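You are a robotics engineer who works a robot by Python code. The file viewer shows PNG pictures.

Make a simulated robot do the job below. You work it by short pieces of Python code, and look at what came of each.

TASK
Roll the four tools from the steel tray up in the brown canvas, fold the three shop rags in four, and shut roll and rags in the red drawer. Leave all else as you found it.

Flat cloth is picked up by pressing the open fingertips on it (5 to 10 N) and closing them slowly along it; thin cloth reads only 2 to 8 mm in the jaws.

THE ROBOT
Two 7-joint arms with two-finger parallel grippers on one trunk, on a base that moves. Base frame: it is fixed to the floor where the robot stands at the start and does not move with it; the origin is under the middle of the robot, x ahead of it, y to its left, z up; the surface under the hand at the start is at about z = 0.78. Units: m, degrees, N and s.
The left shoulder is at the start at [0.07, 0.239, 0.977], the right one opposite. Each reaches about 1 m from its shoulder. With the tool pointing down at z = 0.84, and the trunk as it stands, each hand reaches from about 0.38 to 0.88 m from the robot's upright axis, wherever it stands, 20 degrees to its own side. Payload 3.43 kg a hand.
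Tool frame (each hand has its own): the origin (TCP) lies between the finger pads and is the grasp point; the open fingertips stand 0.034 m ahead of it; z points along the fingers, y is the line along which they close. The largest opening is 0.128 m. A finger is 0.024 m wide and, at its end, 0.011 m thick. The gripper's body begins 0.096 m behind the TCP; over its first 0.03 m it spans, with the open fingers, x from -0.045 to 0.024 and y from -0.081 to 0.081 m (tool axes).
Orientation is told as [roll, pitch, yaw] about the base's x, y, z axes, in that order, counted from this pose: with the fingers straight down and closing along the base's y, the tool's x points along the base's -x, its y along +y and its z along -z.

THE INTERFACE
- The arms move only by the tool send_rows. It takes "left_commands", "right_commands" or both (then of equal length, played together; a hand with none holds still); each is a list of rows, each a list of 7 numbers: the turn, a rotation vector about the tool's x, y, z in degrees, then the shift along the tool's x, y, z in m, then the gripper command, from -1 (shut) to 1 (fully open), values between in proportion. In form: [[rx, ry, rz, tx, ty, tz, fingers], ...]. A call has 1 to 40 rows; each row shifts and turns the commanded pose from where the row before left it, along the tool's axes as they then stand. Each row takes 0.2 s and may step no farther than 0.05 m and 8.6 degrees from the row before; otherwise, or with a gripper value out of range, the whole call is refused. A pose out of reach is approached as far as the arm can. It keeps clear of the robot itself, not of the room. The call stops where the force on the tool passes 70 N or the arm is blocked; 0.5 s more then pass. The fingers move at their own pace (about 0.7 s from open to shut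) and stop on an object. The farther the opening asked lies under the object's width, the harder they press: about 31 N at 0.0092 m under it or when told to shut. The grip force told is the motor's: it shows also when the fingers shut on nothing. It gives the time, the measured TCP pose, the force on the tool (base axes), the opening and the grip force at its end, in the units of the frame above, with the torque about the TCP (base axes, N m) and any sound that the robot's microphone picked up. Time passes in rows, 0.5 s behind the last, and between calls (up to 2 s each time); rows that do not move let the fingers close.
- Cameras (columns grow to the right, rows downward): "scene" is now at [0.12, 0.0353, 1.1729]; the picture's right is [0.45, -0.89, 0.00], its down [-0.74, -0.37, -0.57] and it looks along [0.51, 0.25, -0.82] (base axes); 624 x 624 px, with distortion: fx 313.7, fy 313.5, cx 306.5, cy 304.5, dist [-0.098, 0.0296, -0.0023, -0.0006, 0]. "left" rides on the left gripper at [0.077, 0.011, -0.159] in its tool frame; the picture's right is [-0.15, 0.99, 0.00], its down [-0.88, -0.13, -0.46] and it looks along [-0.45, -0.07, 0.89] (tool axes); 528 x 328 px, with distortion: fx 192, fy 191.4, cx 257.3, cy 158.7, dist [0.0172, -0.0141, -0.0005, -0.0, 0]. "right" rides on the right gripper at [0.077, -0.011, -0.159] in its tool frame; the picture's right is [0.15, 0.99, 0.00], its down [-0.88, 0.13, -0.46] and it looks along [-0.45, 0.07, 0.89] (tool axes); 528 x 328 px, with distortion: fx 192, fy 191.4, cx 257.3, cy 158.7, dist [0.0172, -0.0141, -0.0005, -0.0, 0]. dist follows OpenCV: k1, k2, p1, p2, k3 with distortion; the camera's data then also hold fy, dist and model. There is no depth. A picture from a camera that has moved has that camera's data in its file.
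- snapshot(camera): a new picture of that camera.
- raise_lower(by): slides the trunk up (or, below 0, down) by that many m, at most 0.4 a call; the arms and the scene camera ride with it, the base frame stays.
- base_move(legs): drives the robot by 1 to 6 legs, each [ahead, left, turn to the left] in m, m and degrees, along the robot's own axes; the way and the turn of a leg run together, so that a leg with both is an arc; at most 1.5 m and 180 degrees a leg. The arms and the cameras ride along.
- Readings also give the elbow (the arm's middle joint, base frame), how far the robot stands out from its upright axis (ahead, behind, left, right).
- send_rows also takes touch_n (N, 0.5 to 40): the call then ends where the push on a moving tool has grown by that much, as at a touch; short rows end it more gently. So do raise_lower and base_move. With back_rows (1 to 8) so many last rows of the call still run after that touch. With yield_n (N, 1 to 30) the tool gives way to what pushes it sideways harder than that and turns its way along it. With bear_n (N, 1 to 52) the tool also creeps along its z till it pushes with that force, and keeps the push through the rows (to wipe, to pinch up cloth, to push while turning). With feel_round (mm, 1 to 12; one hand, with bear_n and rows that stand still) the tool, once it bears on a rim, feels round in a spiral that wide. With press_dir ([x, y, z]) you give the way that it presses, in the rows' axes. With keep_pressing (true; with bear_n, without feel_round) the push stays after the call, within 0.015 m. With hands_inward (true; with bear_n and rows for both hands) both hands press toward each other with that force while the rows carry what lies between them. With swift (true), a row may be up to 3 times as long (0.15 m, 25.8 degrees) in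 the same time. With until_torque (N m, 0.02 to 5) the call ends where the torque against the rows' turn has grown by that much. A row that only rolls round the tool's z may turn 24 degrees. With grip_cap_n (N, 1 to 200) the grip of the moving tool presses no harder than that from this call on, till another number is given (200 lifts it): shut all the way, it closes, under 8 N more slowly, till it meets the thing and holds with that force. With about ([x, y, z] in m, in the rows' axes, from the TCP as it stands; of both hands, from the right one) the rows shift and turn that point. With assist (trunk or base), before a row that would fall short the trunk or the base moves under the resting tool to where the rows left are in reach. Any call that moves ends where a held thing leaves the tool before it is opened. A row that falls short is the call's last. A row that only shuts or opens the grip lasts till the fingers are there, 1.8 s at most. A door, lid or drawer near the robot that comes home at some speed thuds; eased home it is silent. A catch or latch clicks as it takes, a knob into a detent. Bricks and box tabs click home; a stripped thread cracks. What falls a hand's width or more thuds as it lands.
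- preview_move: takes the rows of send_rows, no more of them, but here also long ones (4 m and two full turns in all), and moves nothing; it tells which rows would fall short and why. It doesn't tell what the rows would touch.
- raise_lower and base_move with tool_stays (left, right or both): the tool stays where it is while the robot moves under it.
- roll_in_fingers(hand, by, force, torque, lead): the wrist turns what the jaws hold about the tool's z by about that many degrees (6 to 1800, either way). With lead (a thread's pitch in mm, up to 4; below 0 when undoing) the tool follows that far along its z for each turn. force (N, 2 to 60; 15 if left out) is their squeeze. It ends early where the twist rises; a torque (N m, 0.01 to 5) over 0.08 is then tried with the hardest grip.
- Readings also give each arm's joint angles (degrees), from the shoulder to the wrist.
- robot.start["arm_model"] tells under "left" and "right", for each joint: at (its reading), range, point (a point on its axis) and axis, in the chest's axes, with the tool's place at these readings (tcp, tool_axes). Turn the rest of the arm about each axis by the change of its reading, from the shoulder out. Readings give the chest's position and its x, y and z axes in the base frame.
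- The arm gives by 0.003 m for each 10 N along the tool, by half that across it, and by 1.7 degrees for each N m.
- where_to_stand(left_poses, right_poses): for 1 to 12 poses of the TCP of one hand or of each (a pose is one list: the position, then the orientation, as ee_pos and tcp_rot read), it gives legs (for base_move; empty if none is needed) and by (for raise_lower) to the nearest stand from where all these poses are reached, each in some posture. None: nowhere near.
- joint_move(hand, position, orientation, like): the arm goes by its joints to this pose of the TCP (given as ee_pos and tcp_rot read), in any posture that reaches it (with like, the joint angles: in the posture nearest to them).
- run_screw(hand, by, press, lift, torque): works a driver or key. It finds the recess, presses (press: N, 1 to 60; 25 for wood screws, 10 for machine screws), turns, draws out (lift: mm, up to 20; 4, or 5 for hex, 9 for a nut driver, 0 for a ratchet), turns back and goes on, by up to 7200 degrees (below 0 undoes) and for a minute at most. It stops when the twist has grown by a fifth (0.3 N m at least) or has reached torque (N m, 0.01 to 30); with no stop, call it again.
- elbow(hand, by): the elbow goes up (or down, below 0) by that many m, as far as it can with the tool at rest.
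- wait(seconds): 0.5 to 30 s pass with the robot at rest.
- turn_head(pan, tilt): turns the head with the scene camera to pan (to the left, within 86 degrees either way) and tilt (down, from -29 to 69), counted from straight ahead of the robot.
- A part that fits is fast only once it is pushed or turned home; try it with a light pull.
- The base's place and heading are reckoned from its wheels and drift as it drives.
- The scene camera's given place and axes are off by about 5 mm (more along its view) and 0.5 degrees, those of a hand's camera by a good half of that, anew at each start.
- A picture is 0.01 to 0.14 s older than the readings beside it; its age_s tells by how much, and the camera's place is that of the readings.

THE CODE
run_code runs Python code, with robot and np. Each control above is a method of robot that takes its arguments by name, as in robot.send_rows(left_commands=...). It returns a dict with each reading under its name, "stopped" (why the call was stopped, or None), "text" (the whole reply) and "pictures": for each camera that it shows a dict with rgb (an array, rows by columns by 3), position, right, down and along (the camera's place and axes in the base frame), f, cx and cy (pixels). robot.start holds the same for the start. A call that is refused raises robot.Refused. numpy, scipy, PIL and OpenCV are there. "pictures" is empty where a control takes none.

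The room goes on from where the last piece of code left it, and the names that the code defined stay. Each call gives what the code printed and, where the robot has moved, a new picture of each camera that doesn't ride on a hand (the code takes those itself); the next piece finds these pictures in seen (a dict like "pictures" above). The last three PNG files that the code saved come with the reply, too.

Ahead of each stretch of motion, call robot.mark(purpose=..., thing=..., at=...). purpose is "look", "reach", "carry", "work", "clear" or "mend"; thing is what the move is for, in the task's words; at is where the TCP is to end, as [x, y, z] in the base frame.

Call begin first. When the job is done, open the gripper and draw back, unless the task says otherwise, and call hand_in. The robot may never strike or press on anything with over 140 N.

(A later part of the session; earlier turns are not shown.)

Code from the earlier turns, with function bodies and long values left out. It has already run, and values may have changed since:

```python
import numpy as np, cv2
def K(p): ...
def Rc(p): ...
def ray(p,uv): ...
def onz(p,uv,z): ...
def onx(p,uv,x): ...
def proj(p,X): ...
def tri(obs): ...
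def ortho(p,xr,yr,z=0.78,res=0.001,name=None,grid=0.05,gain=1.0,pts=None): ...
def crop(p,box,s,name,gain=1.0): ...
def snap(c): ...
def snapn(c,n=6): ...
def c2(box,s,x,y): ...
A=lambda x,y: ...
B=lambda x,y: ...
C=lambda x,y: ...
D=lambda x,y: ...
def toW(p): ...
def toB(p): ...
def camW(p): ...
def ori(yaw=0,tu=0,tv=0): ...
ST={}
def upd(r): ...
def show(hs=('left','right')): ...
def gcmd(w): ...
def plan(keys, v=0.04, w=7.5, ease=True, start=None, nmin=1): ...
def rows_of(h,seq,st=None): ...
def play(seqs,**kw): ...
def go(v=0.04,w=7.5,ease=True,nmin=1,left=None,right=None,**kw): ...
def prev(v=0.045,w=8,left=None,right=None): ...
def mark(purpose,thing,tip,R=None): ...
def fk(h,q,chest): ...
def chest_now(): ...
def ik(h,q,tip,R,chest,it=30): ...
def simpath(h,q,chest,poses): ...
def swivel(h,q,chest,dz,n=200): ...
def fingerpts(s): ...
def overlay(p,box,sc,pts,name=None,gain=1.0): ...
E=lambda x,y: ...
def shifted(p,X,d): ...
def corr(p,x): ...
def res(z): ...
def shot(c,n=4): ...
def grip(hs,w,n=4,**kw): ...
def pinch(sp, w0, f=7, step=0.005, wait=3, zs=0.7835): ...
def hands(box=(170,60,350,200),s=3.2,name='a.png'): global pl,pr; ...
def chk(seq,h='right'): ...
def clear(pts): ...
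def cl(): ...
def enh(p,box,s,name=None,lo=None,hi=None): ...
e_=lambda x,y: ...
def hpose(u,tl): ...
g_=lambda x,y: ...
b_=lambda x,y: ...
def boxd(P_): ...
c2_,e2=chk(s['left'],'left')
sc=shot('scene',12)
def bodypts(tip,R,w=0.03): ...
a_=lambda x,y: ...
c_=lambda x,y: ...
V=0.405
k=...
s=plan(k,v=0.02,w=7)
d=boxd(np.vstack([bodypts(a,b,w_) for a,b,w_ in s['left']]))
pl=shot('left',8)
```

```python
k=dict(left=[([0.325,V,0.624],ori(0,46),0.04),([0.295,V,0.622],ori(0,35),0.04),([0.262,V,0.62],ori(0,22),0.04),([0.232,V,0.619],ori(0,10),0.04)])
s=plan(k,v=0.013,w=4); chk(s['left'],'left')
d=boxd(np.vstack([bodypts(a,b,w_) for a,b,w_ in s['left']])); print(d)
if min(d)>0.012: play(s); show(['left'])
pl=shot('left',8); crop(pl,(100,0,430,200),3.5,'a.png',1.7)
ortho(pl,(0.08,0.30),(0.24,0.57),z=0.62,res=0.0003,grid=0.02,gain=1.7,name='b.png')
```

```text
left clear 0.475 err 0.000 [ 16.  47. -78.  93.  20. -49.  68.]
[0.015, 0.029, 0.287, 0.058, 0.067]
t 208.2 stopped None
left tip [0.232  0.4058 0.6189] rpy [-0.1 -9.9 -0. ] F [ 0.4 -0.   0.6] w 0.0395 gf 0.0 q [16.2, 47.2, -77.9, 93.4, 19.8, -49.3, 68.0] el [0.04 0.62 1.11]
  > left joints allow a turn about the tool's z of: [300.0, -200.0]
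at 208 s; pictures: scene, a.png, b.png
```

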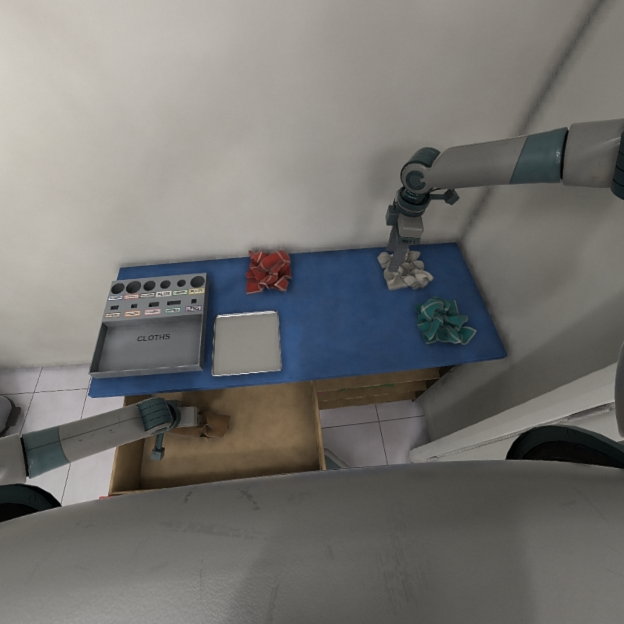

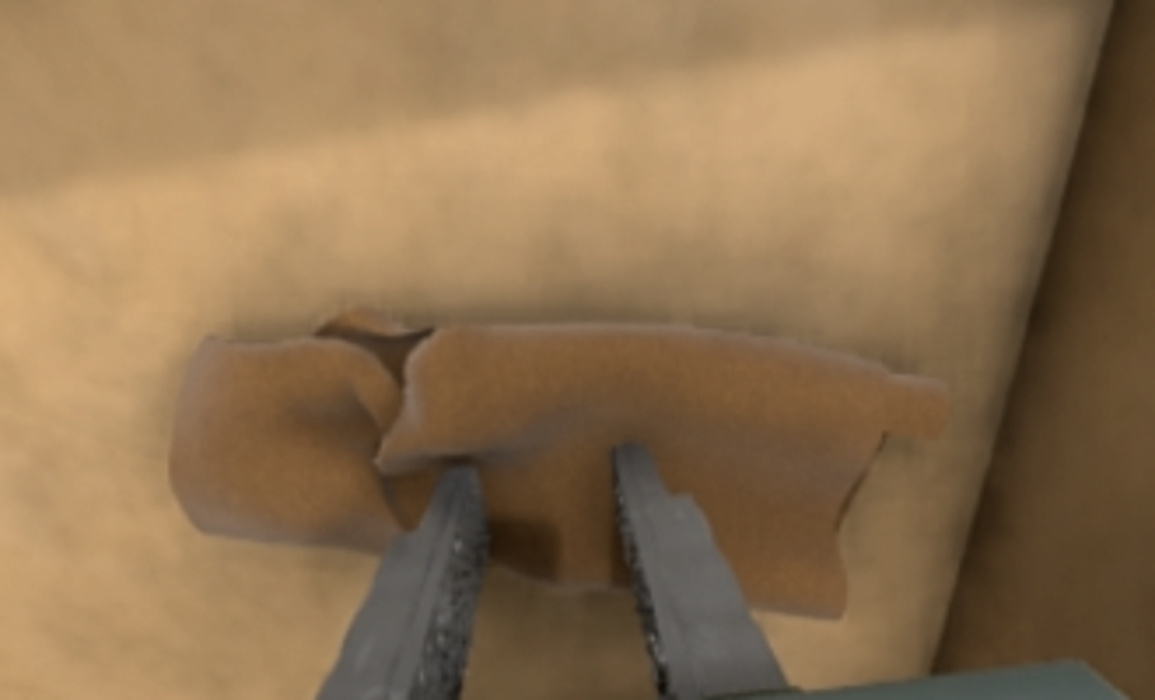

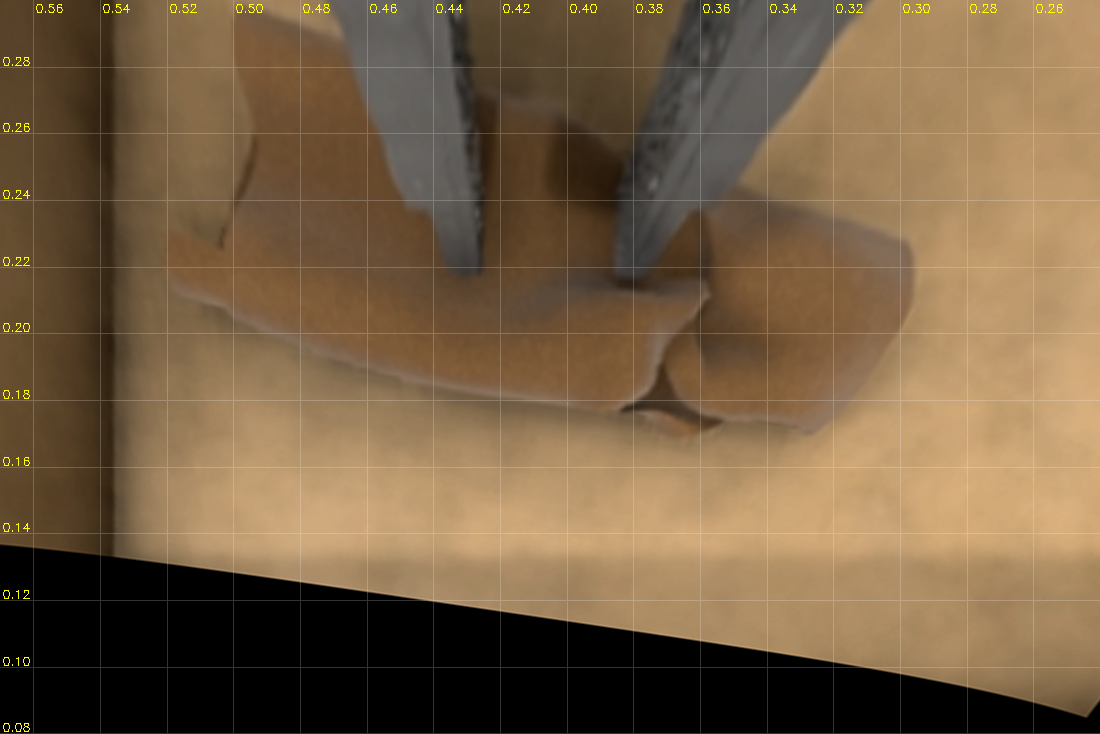

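```python
mark('mend','canvas roll',[0.16,0.42,0.62],ori(0,10))
k=dict(left=[([0.234,V,0.655],ori(0,12),0.05),([0.21,0.41,0.68],ori(0,14),0.075),([0.17,0.415,0.68],ori(0,15),0.09)])
s=plan(k,v=0.02,w=5); chk(s['left'],'left')
d=boxd(np.vstack([bodypts(a,b,w_) for a,b,w_ in s['left']])); print(d)
if min(d)>0.012: play(s); show(['left'])
pl=shot('left',10); crop(pl,(140,110,390,225),4.6,'a.png',1.7)
ortho(pl,(0.12,0.34),(0.26,0.57),z=0.62,res=0.0003,grid=0.02,gain=1.7,name='b.png')
sc=shot('scene',12); crop(sc,(140,390,250,455),10,'c.png',1.7)
```

```text
left clear 0.476 err 0.000 [  7.  56. -76. 110.   5. -54.  79.]
[0.024, 0.053, 0.289, 0.058, 0.07]
t 210.4 stopped None
left tip [0.1703 0.4155 0.6799] rpy [ -0.2 -14.9   0.1] F [ 0.3 -0.7 -0.4] w 0.0885 gf 0.0 q [7.2, 55.9, -75.9, 110.3, 4.9, -54.1, 79.0] el [-0.01  0.66  1.14]
  > left joints allow a turn about the tool's z of: [300.0, -200.0]
at 210 s; pictures: scene, a.png, b.png, c.png
```

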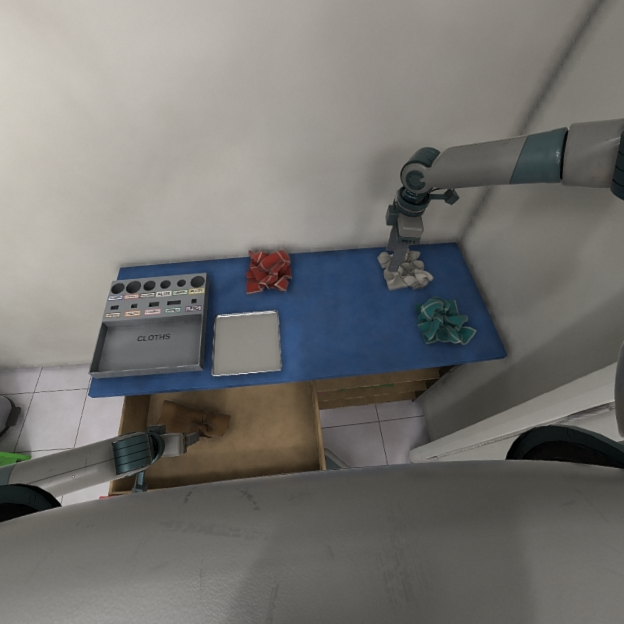

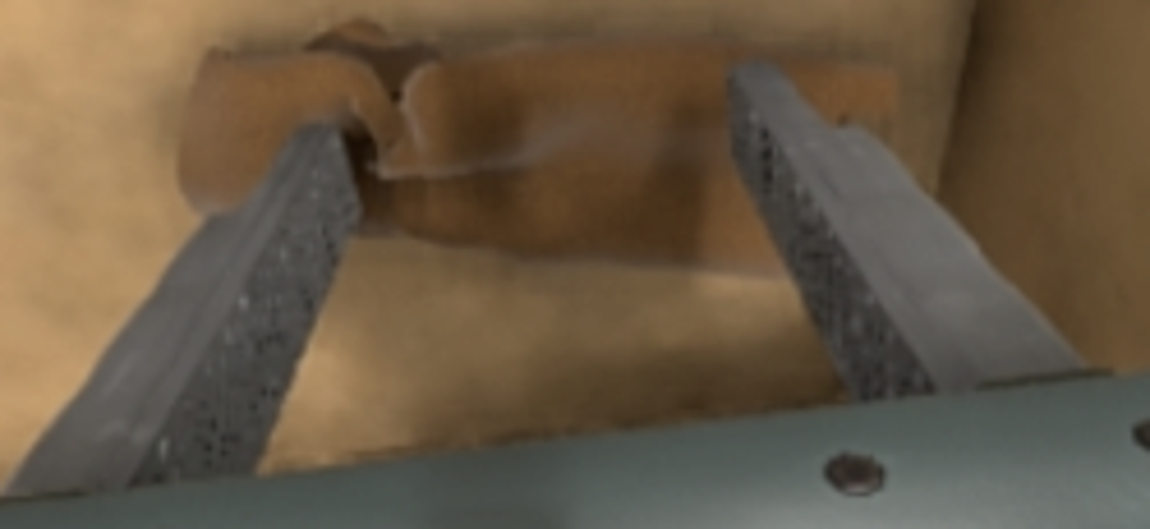

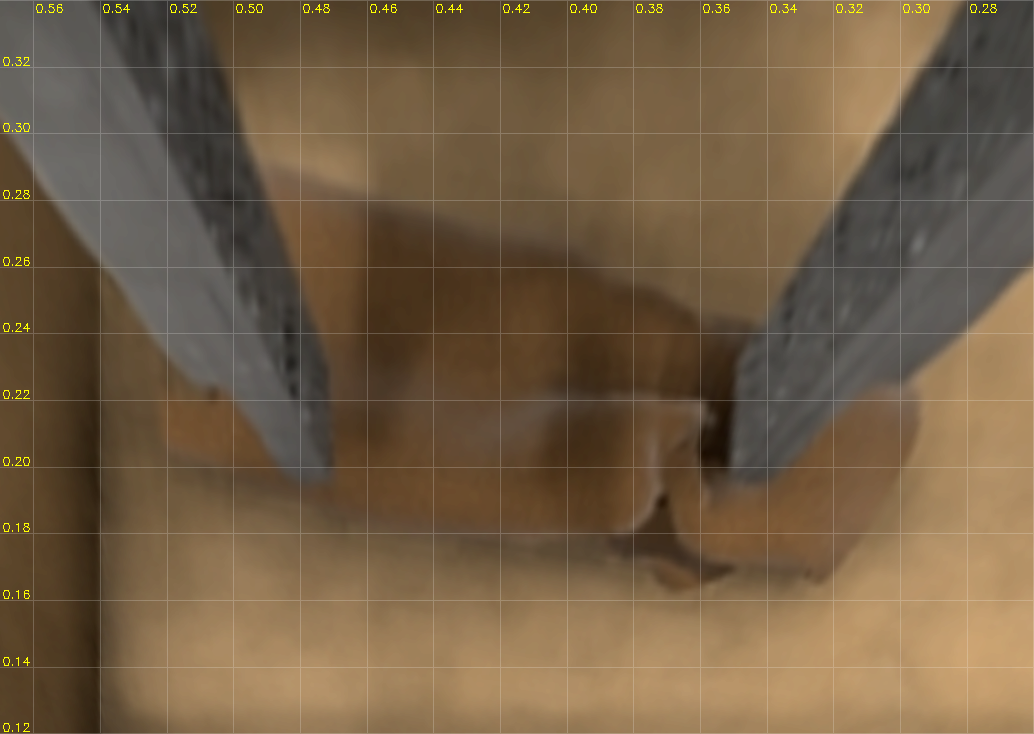

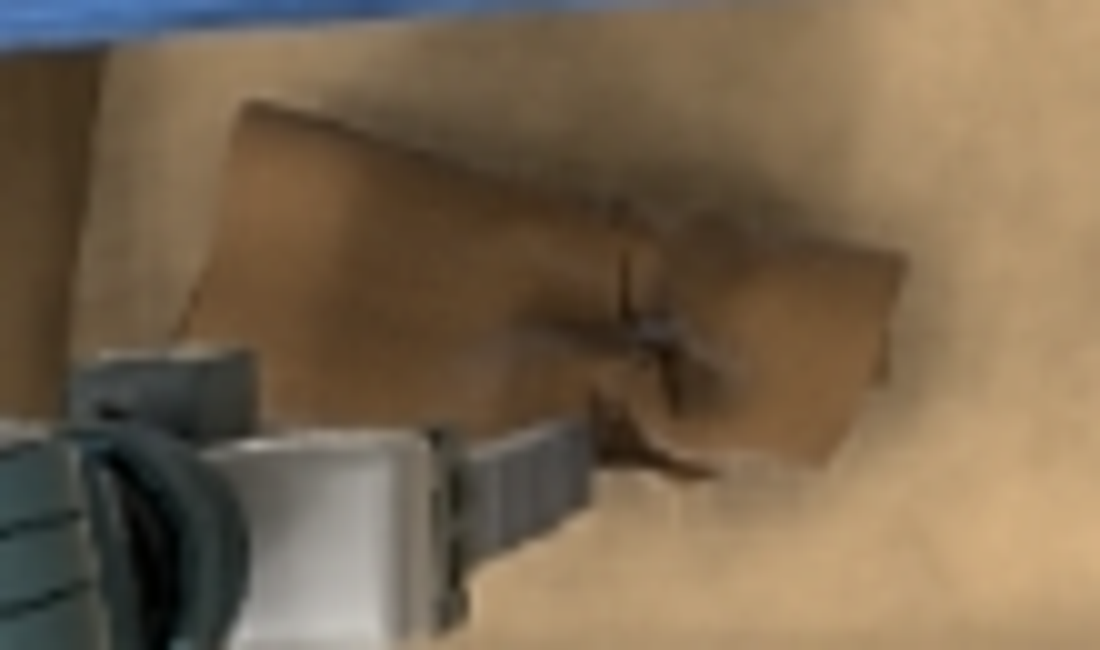

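```python
def cam_at(p,h,tip,R):
    q=dict(p); M=R@ST[h]['R'].T
    q['position']=np.array(tip)+M@(p['position']-ST[h]['tip'])
    for k_ in('right','down','along'): q[k_]=M@p[k_]
    return q
pp=cam_at(pl,'left',[0.232,0.4058,0.6189],ori(0,9.9))
a0=lambda x,y:c2((100,0),3.5,x,y); a1=lambda x,y:c2((140,110),4.6,x,y); c_=lambda x,y:c2((140,390),10,x,y)
print('crease tip',tri([(pp,a0(378,465)),(pl,a1(373,172))]))
print('right near corner',tri([(pp,a0(208,338)),(pl,a1(210,48)),(sc,c_(826,467))]))
print('far left corner',tri([(pp,a0(843,616)),(sc,c_(246,101))]))
print('inner left',tri([(pp,a0(886,434)),(pl,a1(845,121))]))
print('right far',tri([(pp,a0(200,530)),(sc,c_(908,258))]))
print('peek',tri([(pp,a0(316,334)),(pl,a1(305,46)),(sc,c_(718,472))]))
print('wall foot',onz(pp,[a0(1110,5),a0(935,670)],0.61),onz(pl,[a1(975,5),a1(940,190)],0.61),onz(sc,[c_(105,50),c_(72,340)],0.61))
print('wall foot',onz(pp,[a0(1110,5),a0(935,670)],0.60),onz(pl,[a1(975,5),a1(940,190)],0.60),onz(sc,[c_(105,50),c_(72,340)],0.60))
```

```text
crease tip (array([0.2067, 0.3618, 0.6328]), [array([-0.7,  0.3]), array([ 0.5, -0.2])])
right near corner (array([0.1763, 0.3139, 0.5969]), [array([-1.1, -0.3]), array([ 0.2, -0.6]), array([-0.1, -0.4])])
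far left corner (array([0.2942, 0.4963, 0.6228]), [array([-2. , -0.2]), array([-0.7,  0. ])])
inner left (array([0.2398, 0.5152, 0.5977]), [array([-0.2, -0.2]), array([0.2, 0.1])])
right far (array([0.2344, 0.2878, 0.6055]), [array([-0.2, -0.2]), array([-0. , -0.1])])
peek (array([0.1774, 0.3457, 0.6022]), [array([-2.4, -1.2]), array([ 0.8, -0.7]), array([-0.2, -0.7])])
wall foot [[0.1348 0.5426 0.61  ]
 [0.3441 0.5448 0.61  ]] [[0.1935 0.5454 0.61  ]
 [0.2662 0.5465 0.61  ]] [[0.3176 0.5477 0.61  ]
 [0.2265 0.5457 0.61  ]]
wall foot [[0.1354 0.5494 0.6   ]
 [0.3561 0.5517 0.6   ]] [[0.1997 0.5504 0.6   ]
 [0.2755 0.5516 0.6   ]] [[0.3207 0.5525 0.6   ]
 [0.2287 0.5504 0.6   ]]
at 210 s; pictures: none, as the robot has not moved
```

```python
mark('mend','canvas roll',[0.2,0.40,0.602],ori(-95,8))
k=dict(left=[([0.185,0.41,0.68],ori(-45,14),0.08),([0.208,0.40,0.665],ori(-90,15),0.07),([0.213,0.40,0.645],ori(-95,15),0.068)])
s=plan(k,v=0.02,w=7.5); chk(s['left'],'left')
d=boxd(np.vstack([bodypts(a,b,w_) for a,b,w_ in s['left']]+[bodypts(np.array([0.213,0.4,z]),ori(-95,15),0.068) for z in(0.62,0.605)])); print(d)
if min(d)>0.008:
    play(s); show(['left'])
    pl0=shot('left',6); ortho(pl0,(0.14,0.32),(0.27,0.56),z=0.615,res=0.0003,grid=0.02,gain=1.7,name='b.png'); crop(pl0,(160,20,360,215),5,'a.png',1.7)
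```

```text
left clear 0.517 err 0.000 [  32.   49. -107.  101.    6.  -49.    2.]
[0.019, 0.037, 0.29, 0.039, 0.063]
t 214.0 stopped None
left tip [0.2131 0.3999 0.6449] rpy [ 15.2   1.6 -95.2] F [0.  0.  0.3] w 0.0676 gf 0.1 q [31.6, 49.6, -106.1, 101.3, 4.8, -50.1, 1.5] el [0.1  0.63 1.15]
  > left joints allow a turn about the tool's z of: [210.0, -290.0]
at 214 s; pictures: scene, b.png, a.png
```

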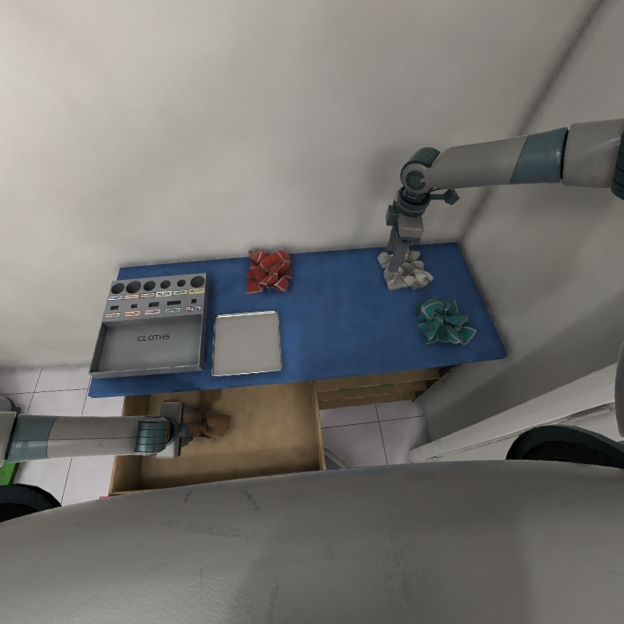

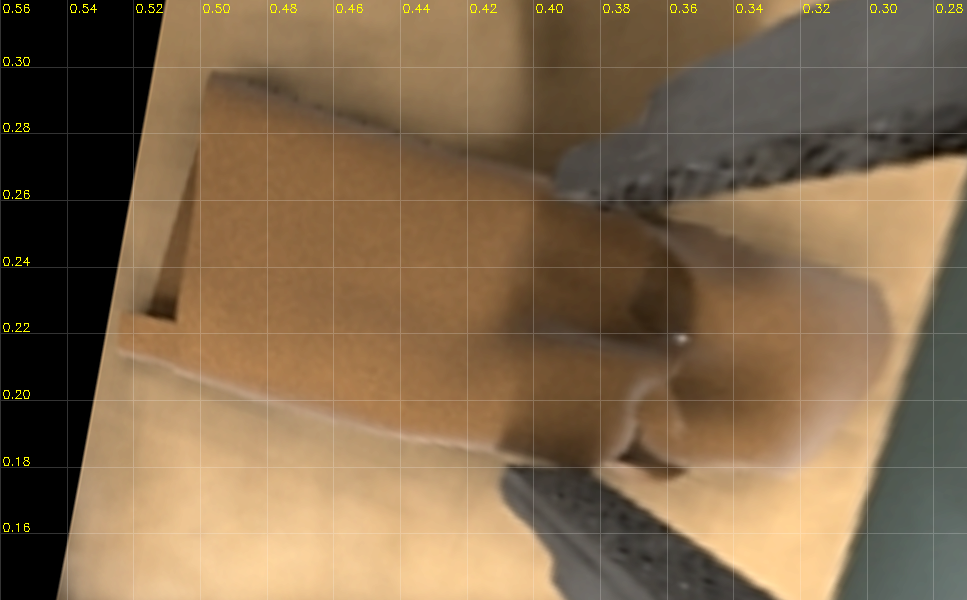

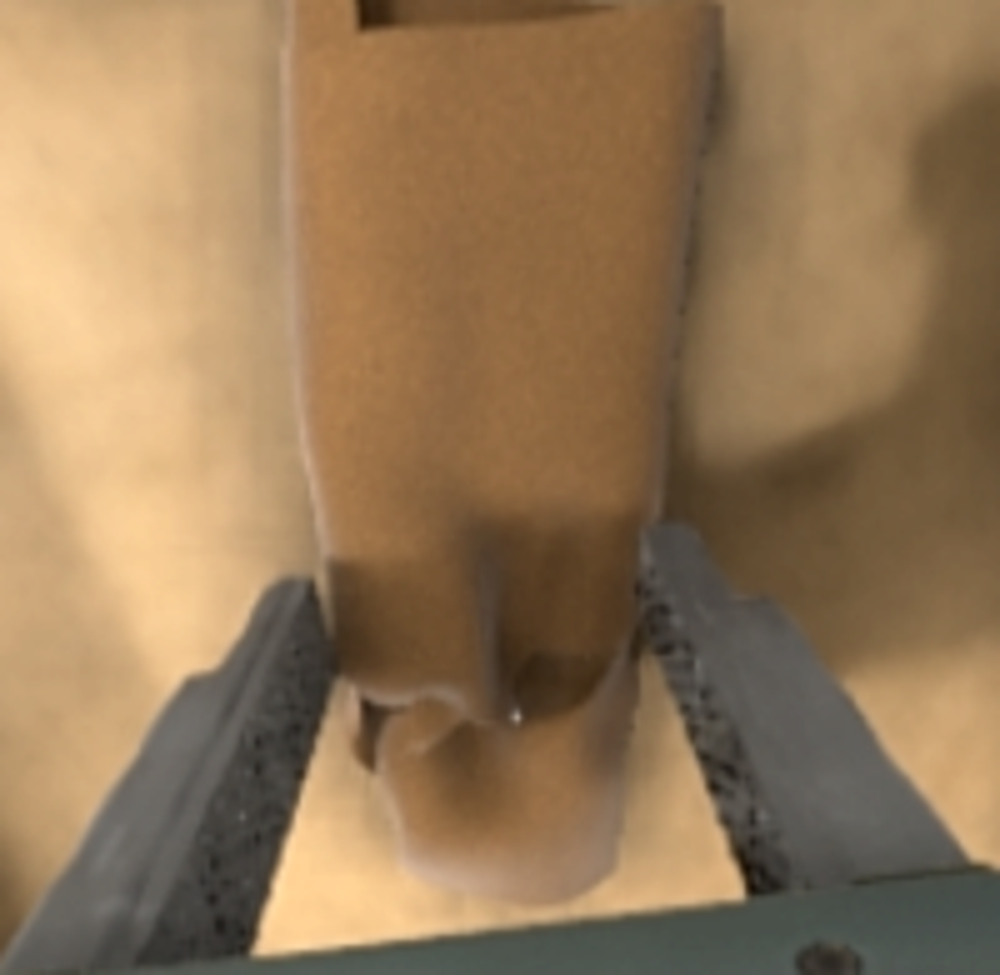

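```python
k=dict(left=[([0.245,0.403,0.652],ori(-97,30),0.025),([0.285,0.407,0.64],ori(-100,43),0.0),([0.293,0.408,0.618],ori(-100,44),0.0)])
s=plan(k,v=0.02,w=6); chk(s['left'],'left')
d=boxd(np.vstack([bodypts(a,b,w_) for a,b,w_ in s['left']]+[bodypts(np.array([0.293,0.408,z]),ori(-100,44),0.0) for z in(0.61,0.60)])); print(d)
if min(d)>0.008:
    play(s); go(left=[([0.293,0.408,0.595],None,0)],v=0.005,ease=False,touch_n=3); show(['left'])
    ZF=ST['left']['tip'][2]-0.011*np.sin(np.radians(44))+0.001; print('floor',ZF)
pl=shot('left',6); crop(pl,(160,20,360,215),5,'a.png',1.7)
```

```text
left clear 0.526 err 0.000 [ 19.  43. -97.  83. -41. -50.  25.]
[0.015, 0.02, 0.314, 0.022, 0.06]
t 217.7 stopped stopped in row 5 (left hand): the force on the tool changed by as much as was asked; the commanded pose now lies on the row's line, as far along as the tool got
left tip [0.2929 0.4077 0.6042] rpy [ 43.3   6.7 -97.1] F [ 0.3 -1.1  0.4] w 0.0 gf 23.5 q [18.2, 41.6, -97.2, 80.0, -41.7, -49.4, 26.2] el [0.05 0.59 1.08]
  > left joints allow a turn about the tool's z of: [220.0, -330.0]
  > stopped in row 5 (left hand): the force on the tool changed by as much as was asked; the commanded pose now lies on the row's line, as far along as the tool got
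floor 0.597583471482031
at 218 s; pictures: scene, a.png
```

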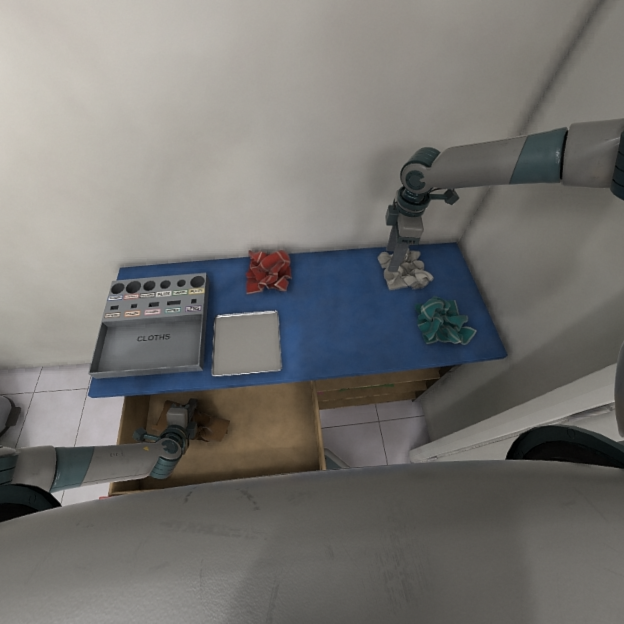

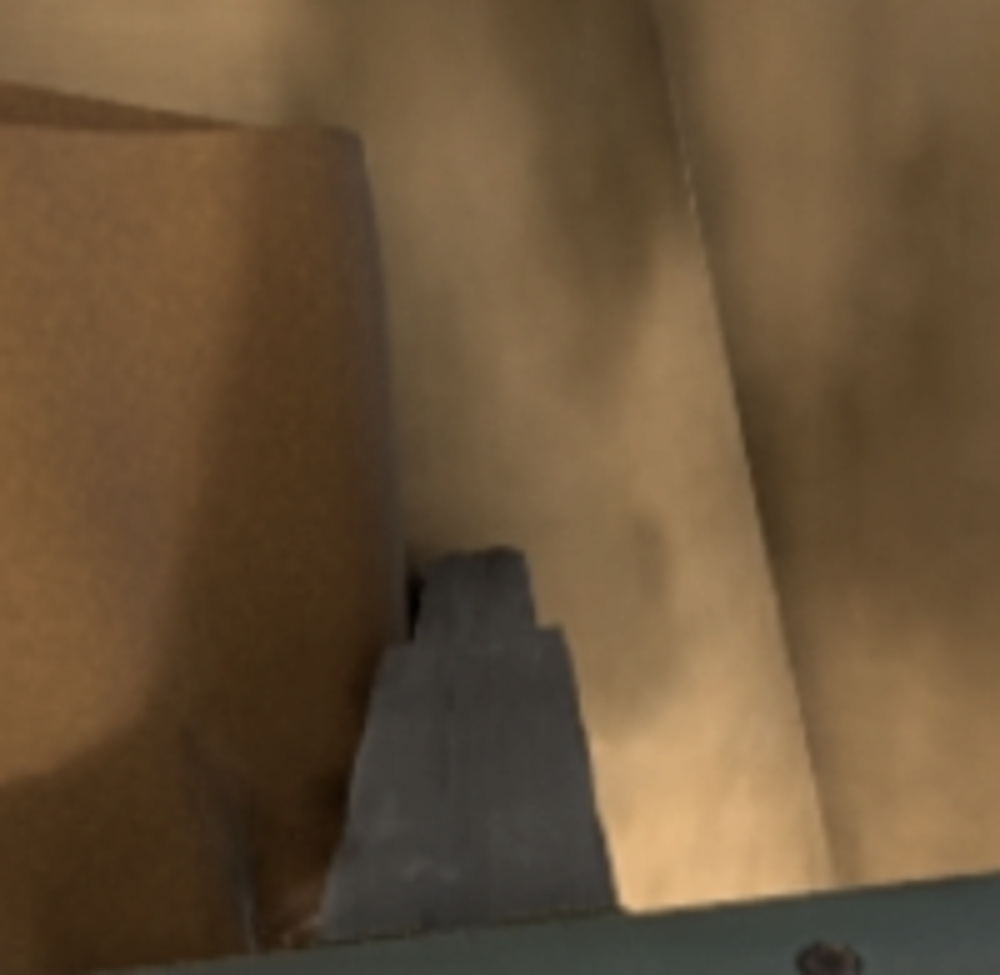

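```python
ZF=0.5975
def rk(u,tl,yaw): return ([u,0.405,ZF+0.0025+0.011*np.sin(np.radians(tl))],ori(yaw,tl),0)
k=dict(left=[rk(0.275,39,-99),rk(0.25,29,-97),rk(0.225,19,-94),rk(0.203,9,-92)])
s=plan(k,v=0.012,w=4); chk(s['left'],'left')
d=boxd(np.vstack([bodypts(a,b,w_) for a,b,w_ in s['left']])); print(d)
if min(d)>0.008:
    play(s); show(['left'])
    go(left=[([0.208,0.405,0.625],ori(-92,9),0),([0.2,0.403,0.655],ori(-92,6),0.02),([0.158,0.40,0.655],ori(-92,0),0.10)],v=0.018,w=5); show(['left'])
pl=shot('left',6); ortho(pl,(0.08,0.28),(0.27,0.56),z=0.615,res=0.0003,grid=0.02,gain=1.7,name='b.png'); crop(pl,(160,20,360,215),5,'a.png',1.7)
```

```text
left clear 0.499 err 0.000 [  33.   45. -109.   92.   15.  -43.    0.]
[0.016, 0.026, 0.312, 0.023, 0.064]
t 220.3 stopped None
left tip [0.203  0.4054 0.6014] rpy [  9.1   0.3 -92. ] F [ 0.1 -0.2 -0.1] w 0.0 gf 23.3 q [32.9, 45.7, -108.8, 92.0, 14.1, -43.3, 0.5] el [0.12 0.61 1.13]
  > left joints allow a turn about the tool's z of: [210.0, -290.0]
t 222.2 stopped None
left tip [0.1578 0.4    0.6554] rpy [  0.1   0.3 -92.1] F [ 0.6 -0.2  0.3] w 0.0996 gf 0.0 q [37.8, 49.9, -111.4, 104.1, 26.5, -50.6, -5.6] el [0.12 0.64 1.16]
  > left joints allow a turn about the tool's z of: [190.0, -280.0]
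at 222 s; pictures: scene, b.png, a.png
```

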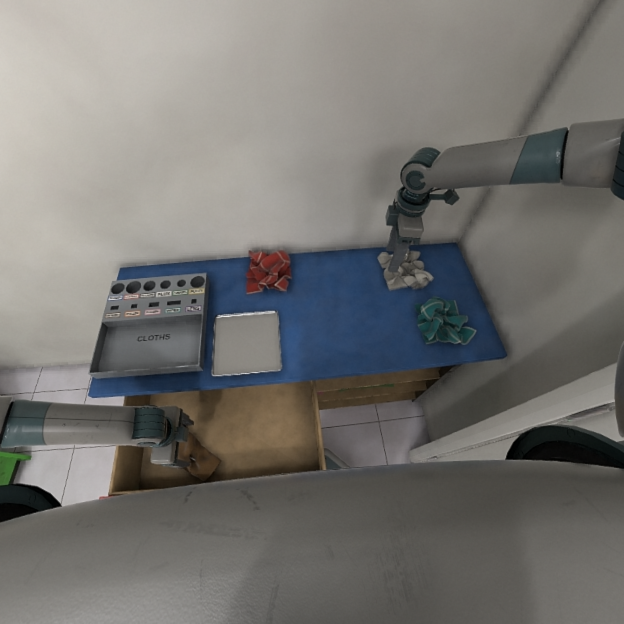

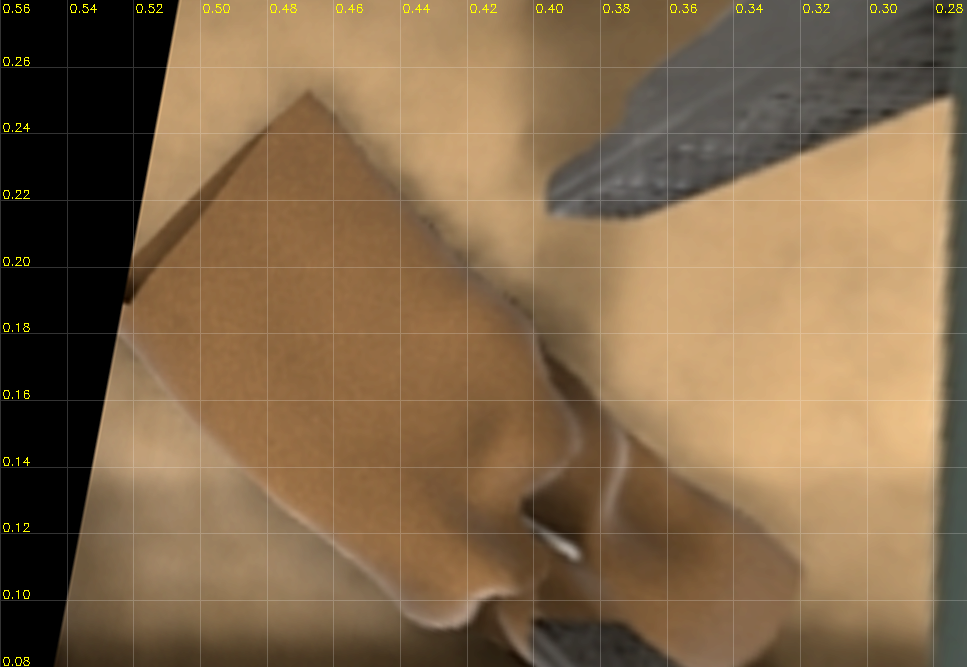

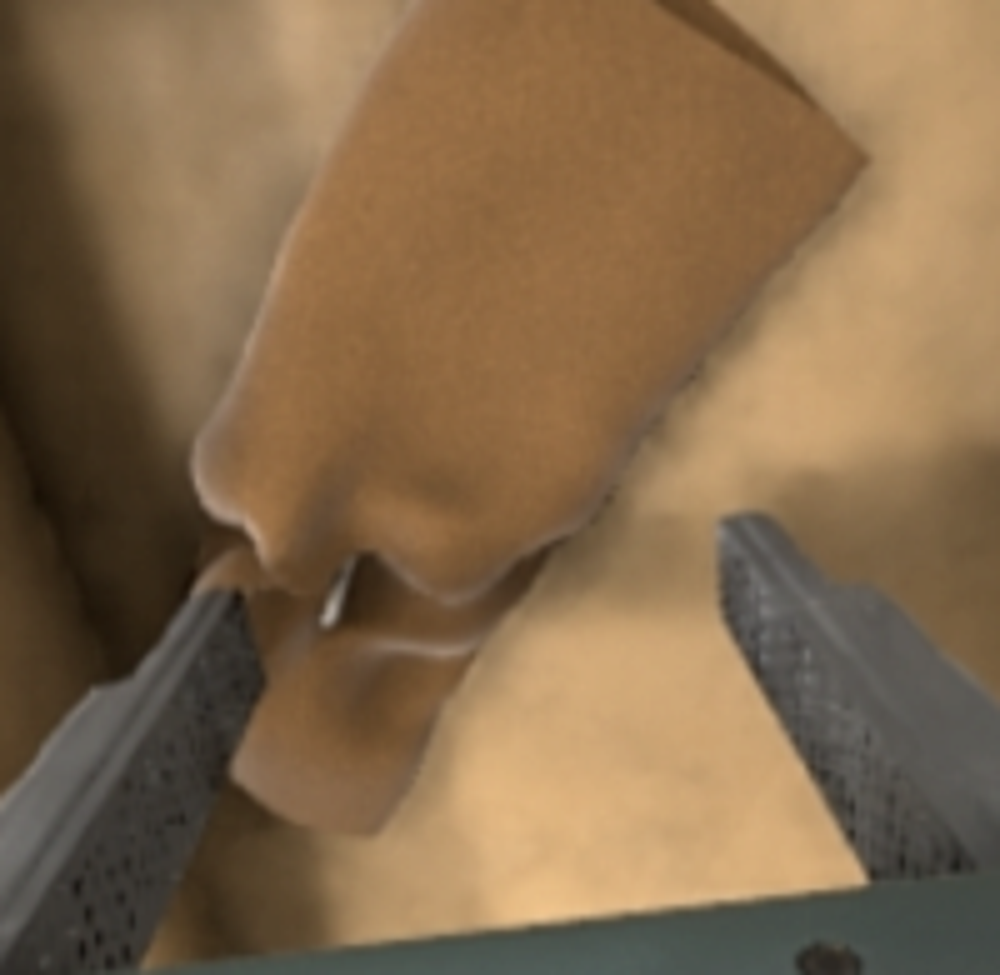

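```python
c0=np.array([0.160,0.443])
k=dict(left=[([0.159,0.425,0.655],ori(-113),0.105),([*c0,0.64],ori(-131),0.108),([*c0,0.622],ori(-131),0.108)])
s=plan(k,v=0.015,w=7); chk(s['left'],'left')
d=boxd(np.vstack([bodypts(a,b,w_) for a,b,w_ in s['left']]+[bodypts(np.array([*c0,0.598]),ori(-131),0.108)])); print(d)
if min(d)>0.008:
    play(s); go(left=[([*c0,0.5992],None,None)],v=0.005,ease=False,touch_n=3); show(['left'])
    if ST['left']['tip'][2]<0.603:
        t=ST['left']['tip']+[0,0,0.0003]
        play({'left':[(t,ori(-131),w_) for w_ in list(np.arange(0.10,0.02,-0.01))+[0,0]]},grip_cap_n=18); show(['left'])
pl=shot('left',6); crop(pl,(160,20,360,215),5,'a.png',1.7)
```

```text
left clear 0.500 err 0.000 [  45.   47. -126.   95.   26.  -38.  -38.]
[0.019, 0.023, 0.318, 0.028, 0.063]
t 225.9 stopped None
left tip [0.1605 0.4425 0.5988] rpy [   0.1   -0.2 -130.6] F [-0.3 -0.3 -0.1] w 0.1087 gf 0.0 q [41.5, 46.2, -122.8, 90.9, 26.3, -36.2, -39.8] el [0.15 0.62 1.16]
  > left joints allow a turn about the tool's z of: [160.0, -330.0]
t 230.6 stopped None
left tip [0.1604 0.4423 0.5998] rpy [  -0.2   -0.2 -131.2] F [ 0.1 -0.5  0.1] w 0.0167 gf 16.9 q [41.8, 46.1, -123.1, 91.1, 26.6, -36.5, -40.4] el [0.15 0.62 1.16]
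  > left joints allow a turn about the tool's z of: [160.0, -330.0]
at 231 s; pictures: scene, a.png
```

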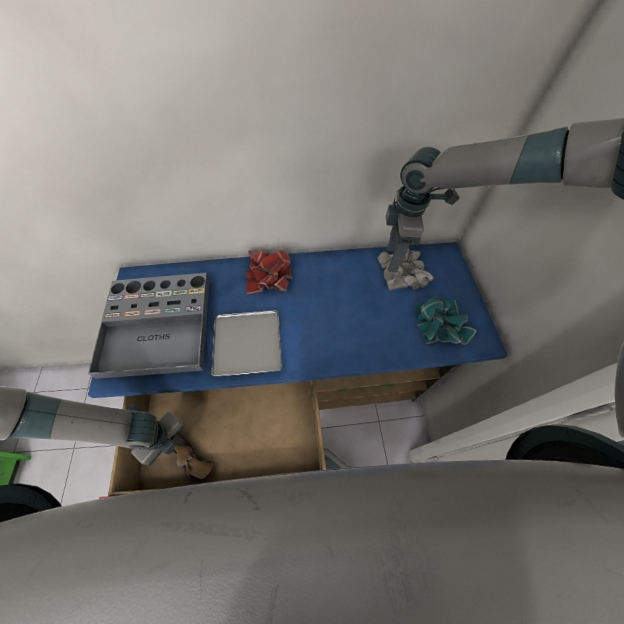

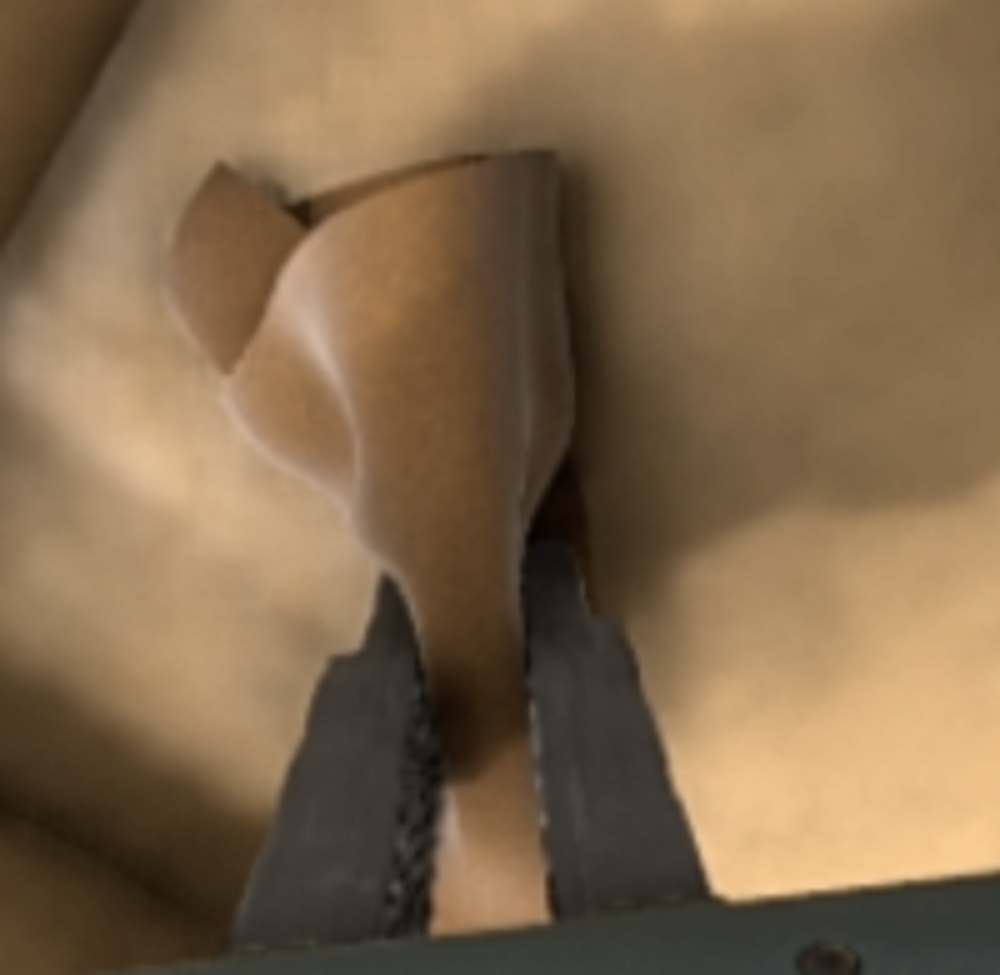

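```python
mark('mend','canvas roll back to the bench',[0.45,-0.03,0.80],ori(-90))
go(left=[([0.160,0.44,0.625],ori(-128),0),([0.158,0.43,0.665],ori(-112),0)],v=0.012,w=4); show(['left'])
upd(robot.wait(seconds=0.5)); print(ST['r'].get('left_mean force'),toW(ST['r']['left_torque']))
pl=shot('left',6); crop(pl,(140,0,380,215),4.5,'a.png',1.7)
sc=shot('scene',8); crop(sc,(110,400,250,490),8,'c.png',1.6)
```

```text
t 232.9 stopped None
left tip [0.1579 0.4304 0.6648] rpy [   0.    0. -112.] F [-0.  -0.4 -1.4] w 0.0167 gf 16.6 q [41.4, 53.2, -115.5, 104.9, 27.3, -46.8, -25.9] el [0.12 0.65 1.19]
  > left joints allow a turn about the tool's z of: [170.0, -310.0]
[-0.09, -0.15, -1.23] [ 0.047  -0.0435 -0.03  ]
at 233 s; pictures: scene, a.png, c.png
```

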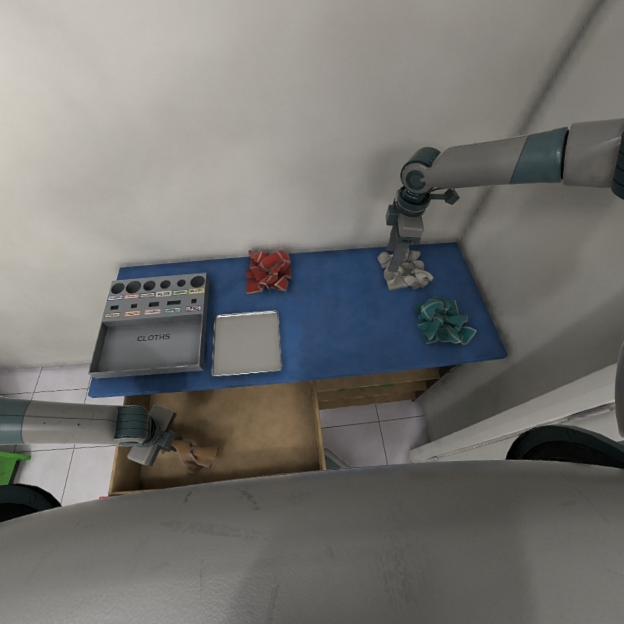

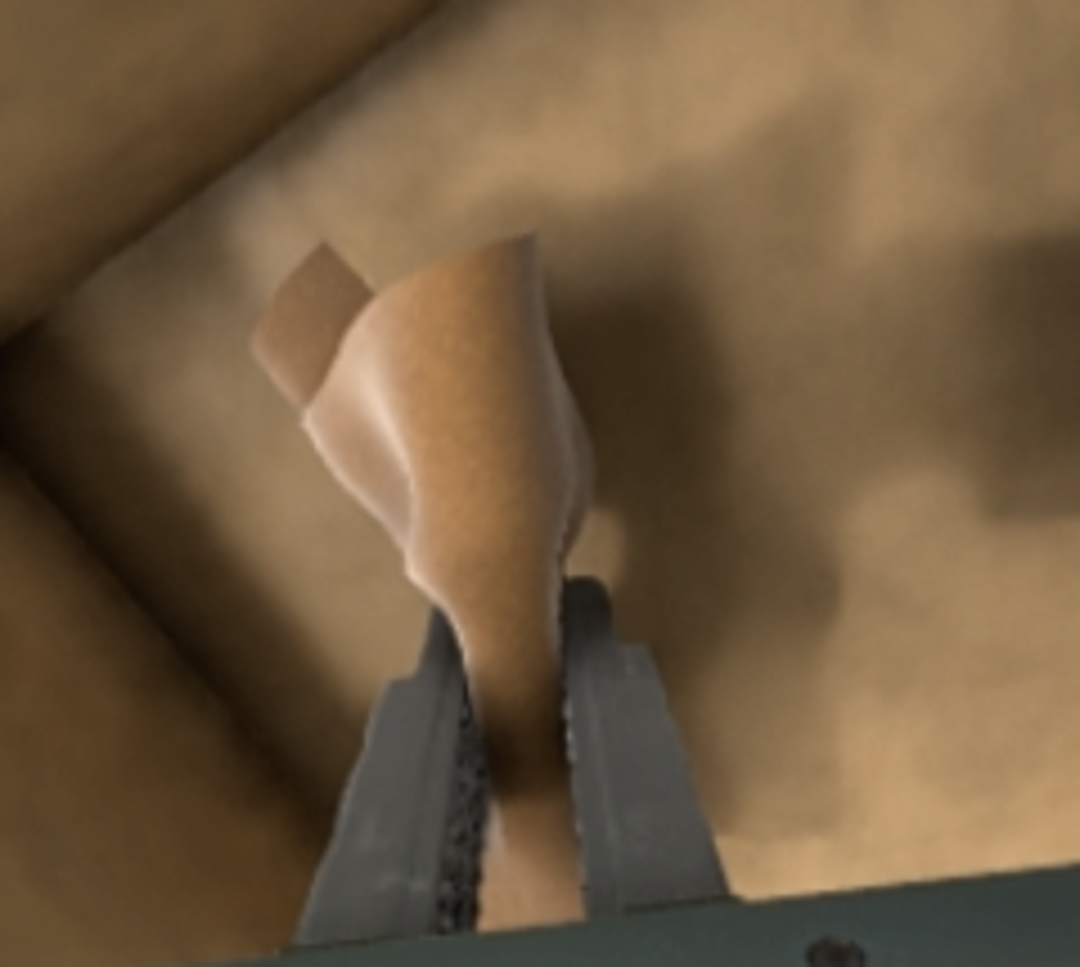

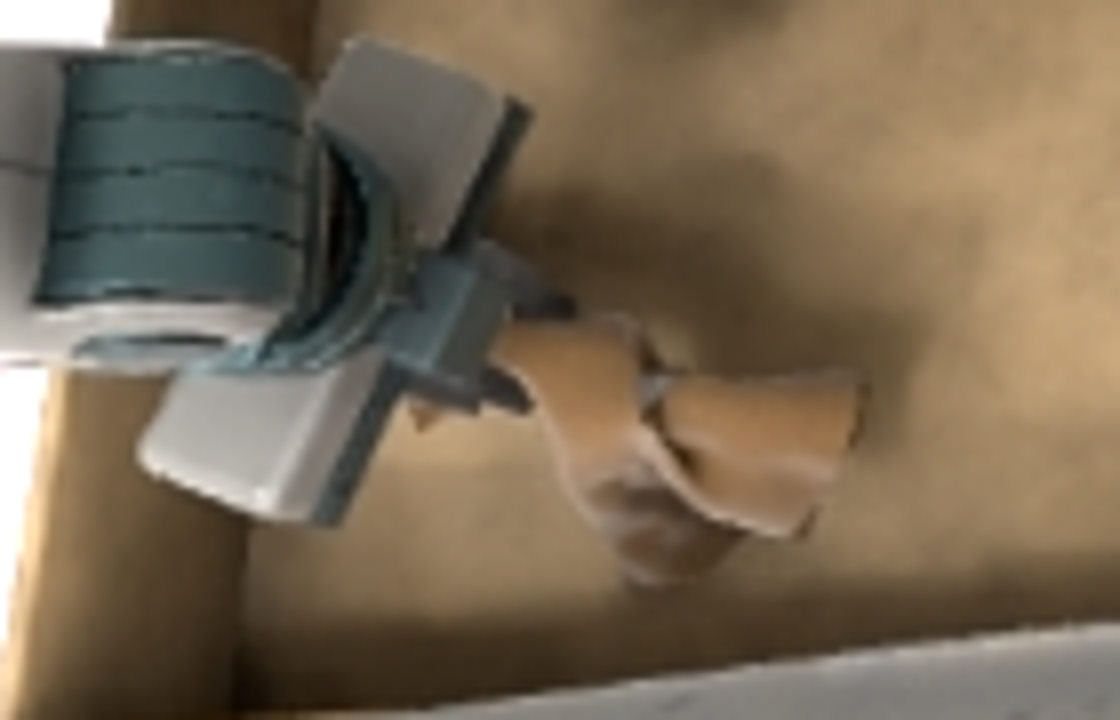

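```python
k=dict(left=[([0.16,0.39,0.74],ori(-95),0),([0.17,0.30,0.84],ori(-90),0),([0.29,0.16,0.885],ori(-90),0),([0.42,0.02,0.875],ori(-90),0),([0.455,-0.005,0.85],ori(-90),0)])
s=plan(k,v=0.03,w=5); c2_,e2=chk(s['left'],'left')
d=boxd(np.vstack([bodypts(a,b,0.02) for a,b,w_ in s['left']])); print(d)
if min(d)>0.012 and e2<0.002: play(s); show(['left'])
pl=shot('left',6); crop(pl,(140,0,380,215),4.5,'a.png',1.6)
pr=shot('right',6); crop(pr,(190,110,350,220),6,'b.png',1.4)
sc=shot('scene',8); crop(sc,(275,275,385,355),9,'c.png',1.5)
```

```text
left clear 0.205 err 0.000 [ 61.   0. -91.  70.  62. -79. -18.]
[0.043, 0.051, 0.141, 0.089, 0.079]
t 239.6 stopped None
left tip [ 0.4531 -0.007   0.8491] rpy [  0.3   0.  -90.1] F [-0.3 -0.  -1. ] w 0.0167 gf 16.4 q [60.4, 0.5, -90.8, 71.3, 61.5, -79.8, -16.8] el [0.32 0.3  1.2 ]
  > left joints allow a turn about the tool's z of: [160.0, -210.0]
at 240 s; pictures: scene, a.png, b.png, c.png
```

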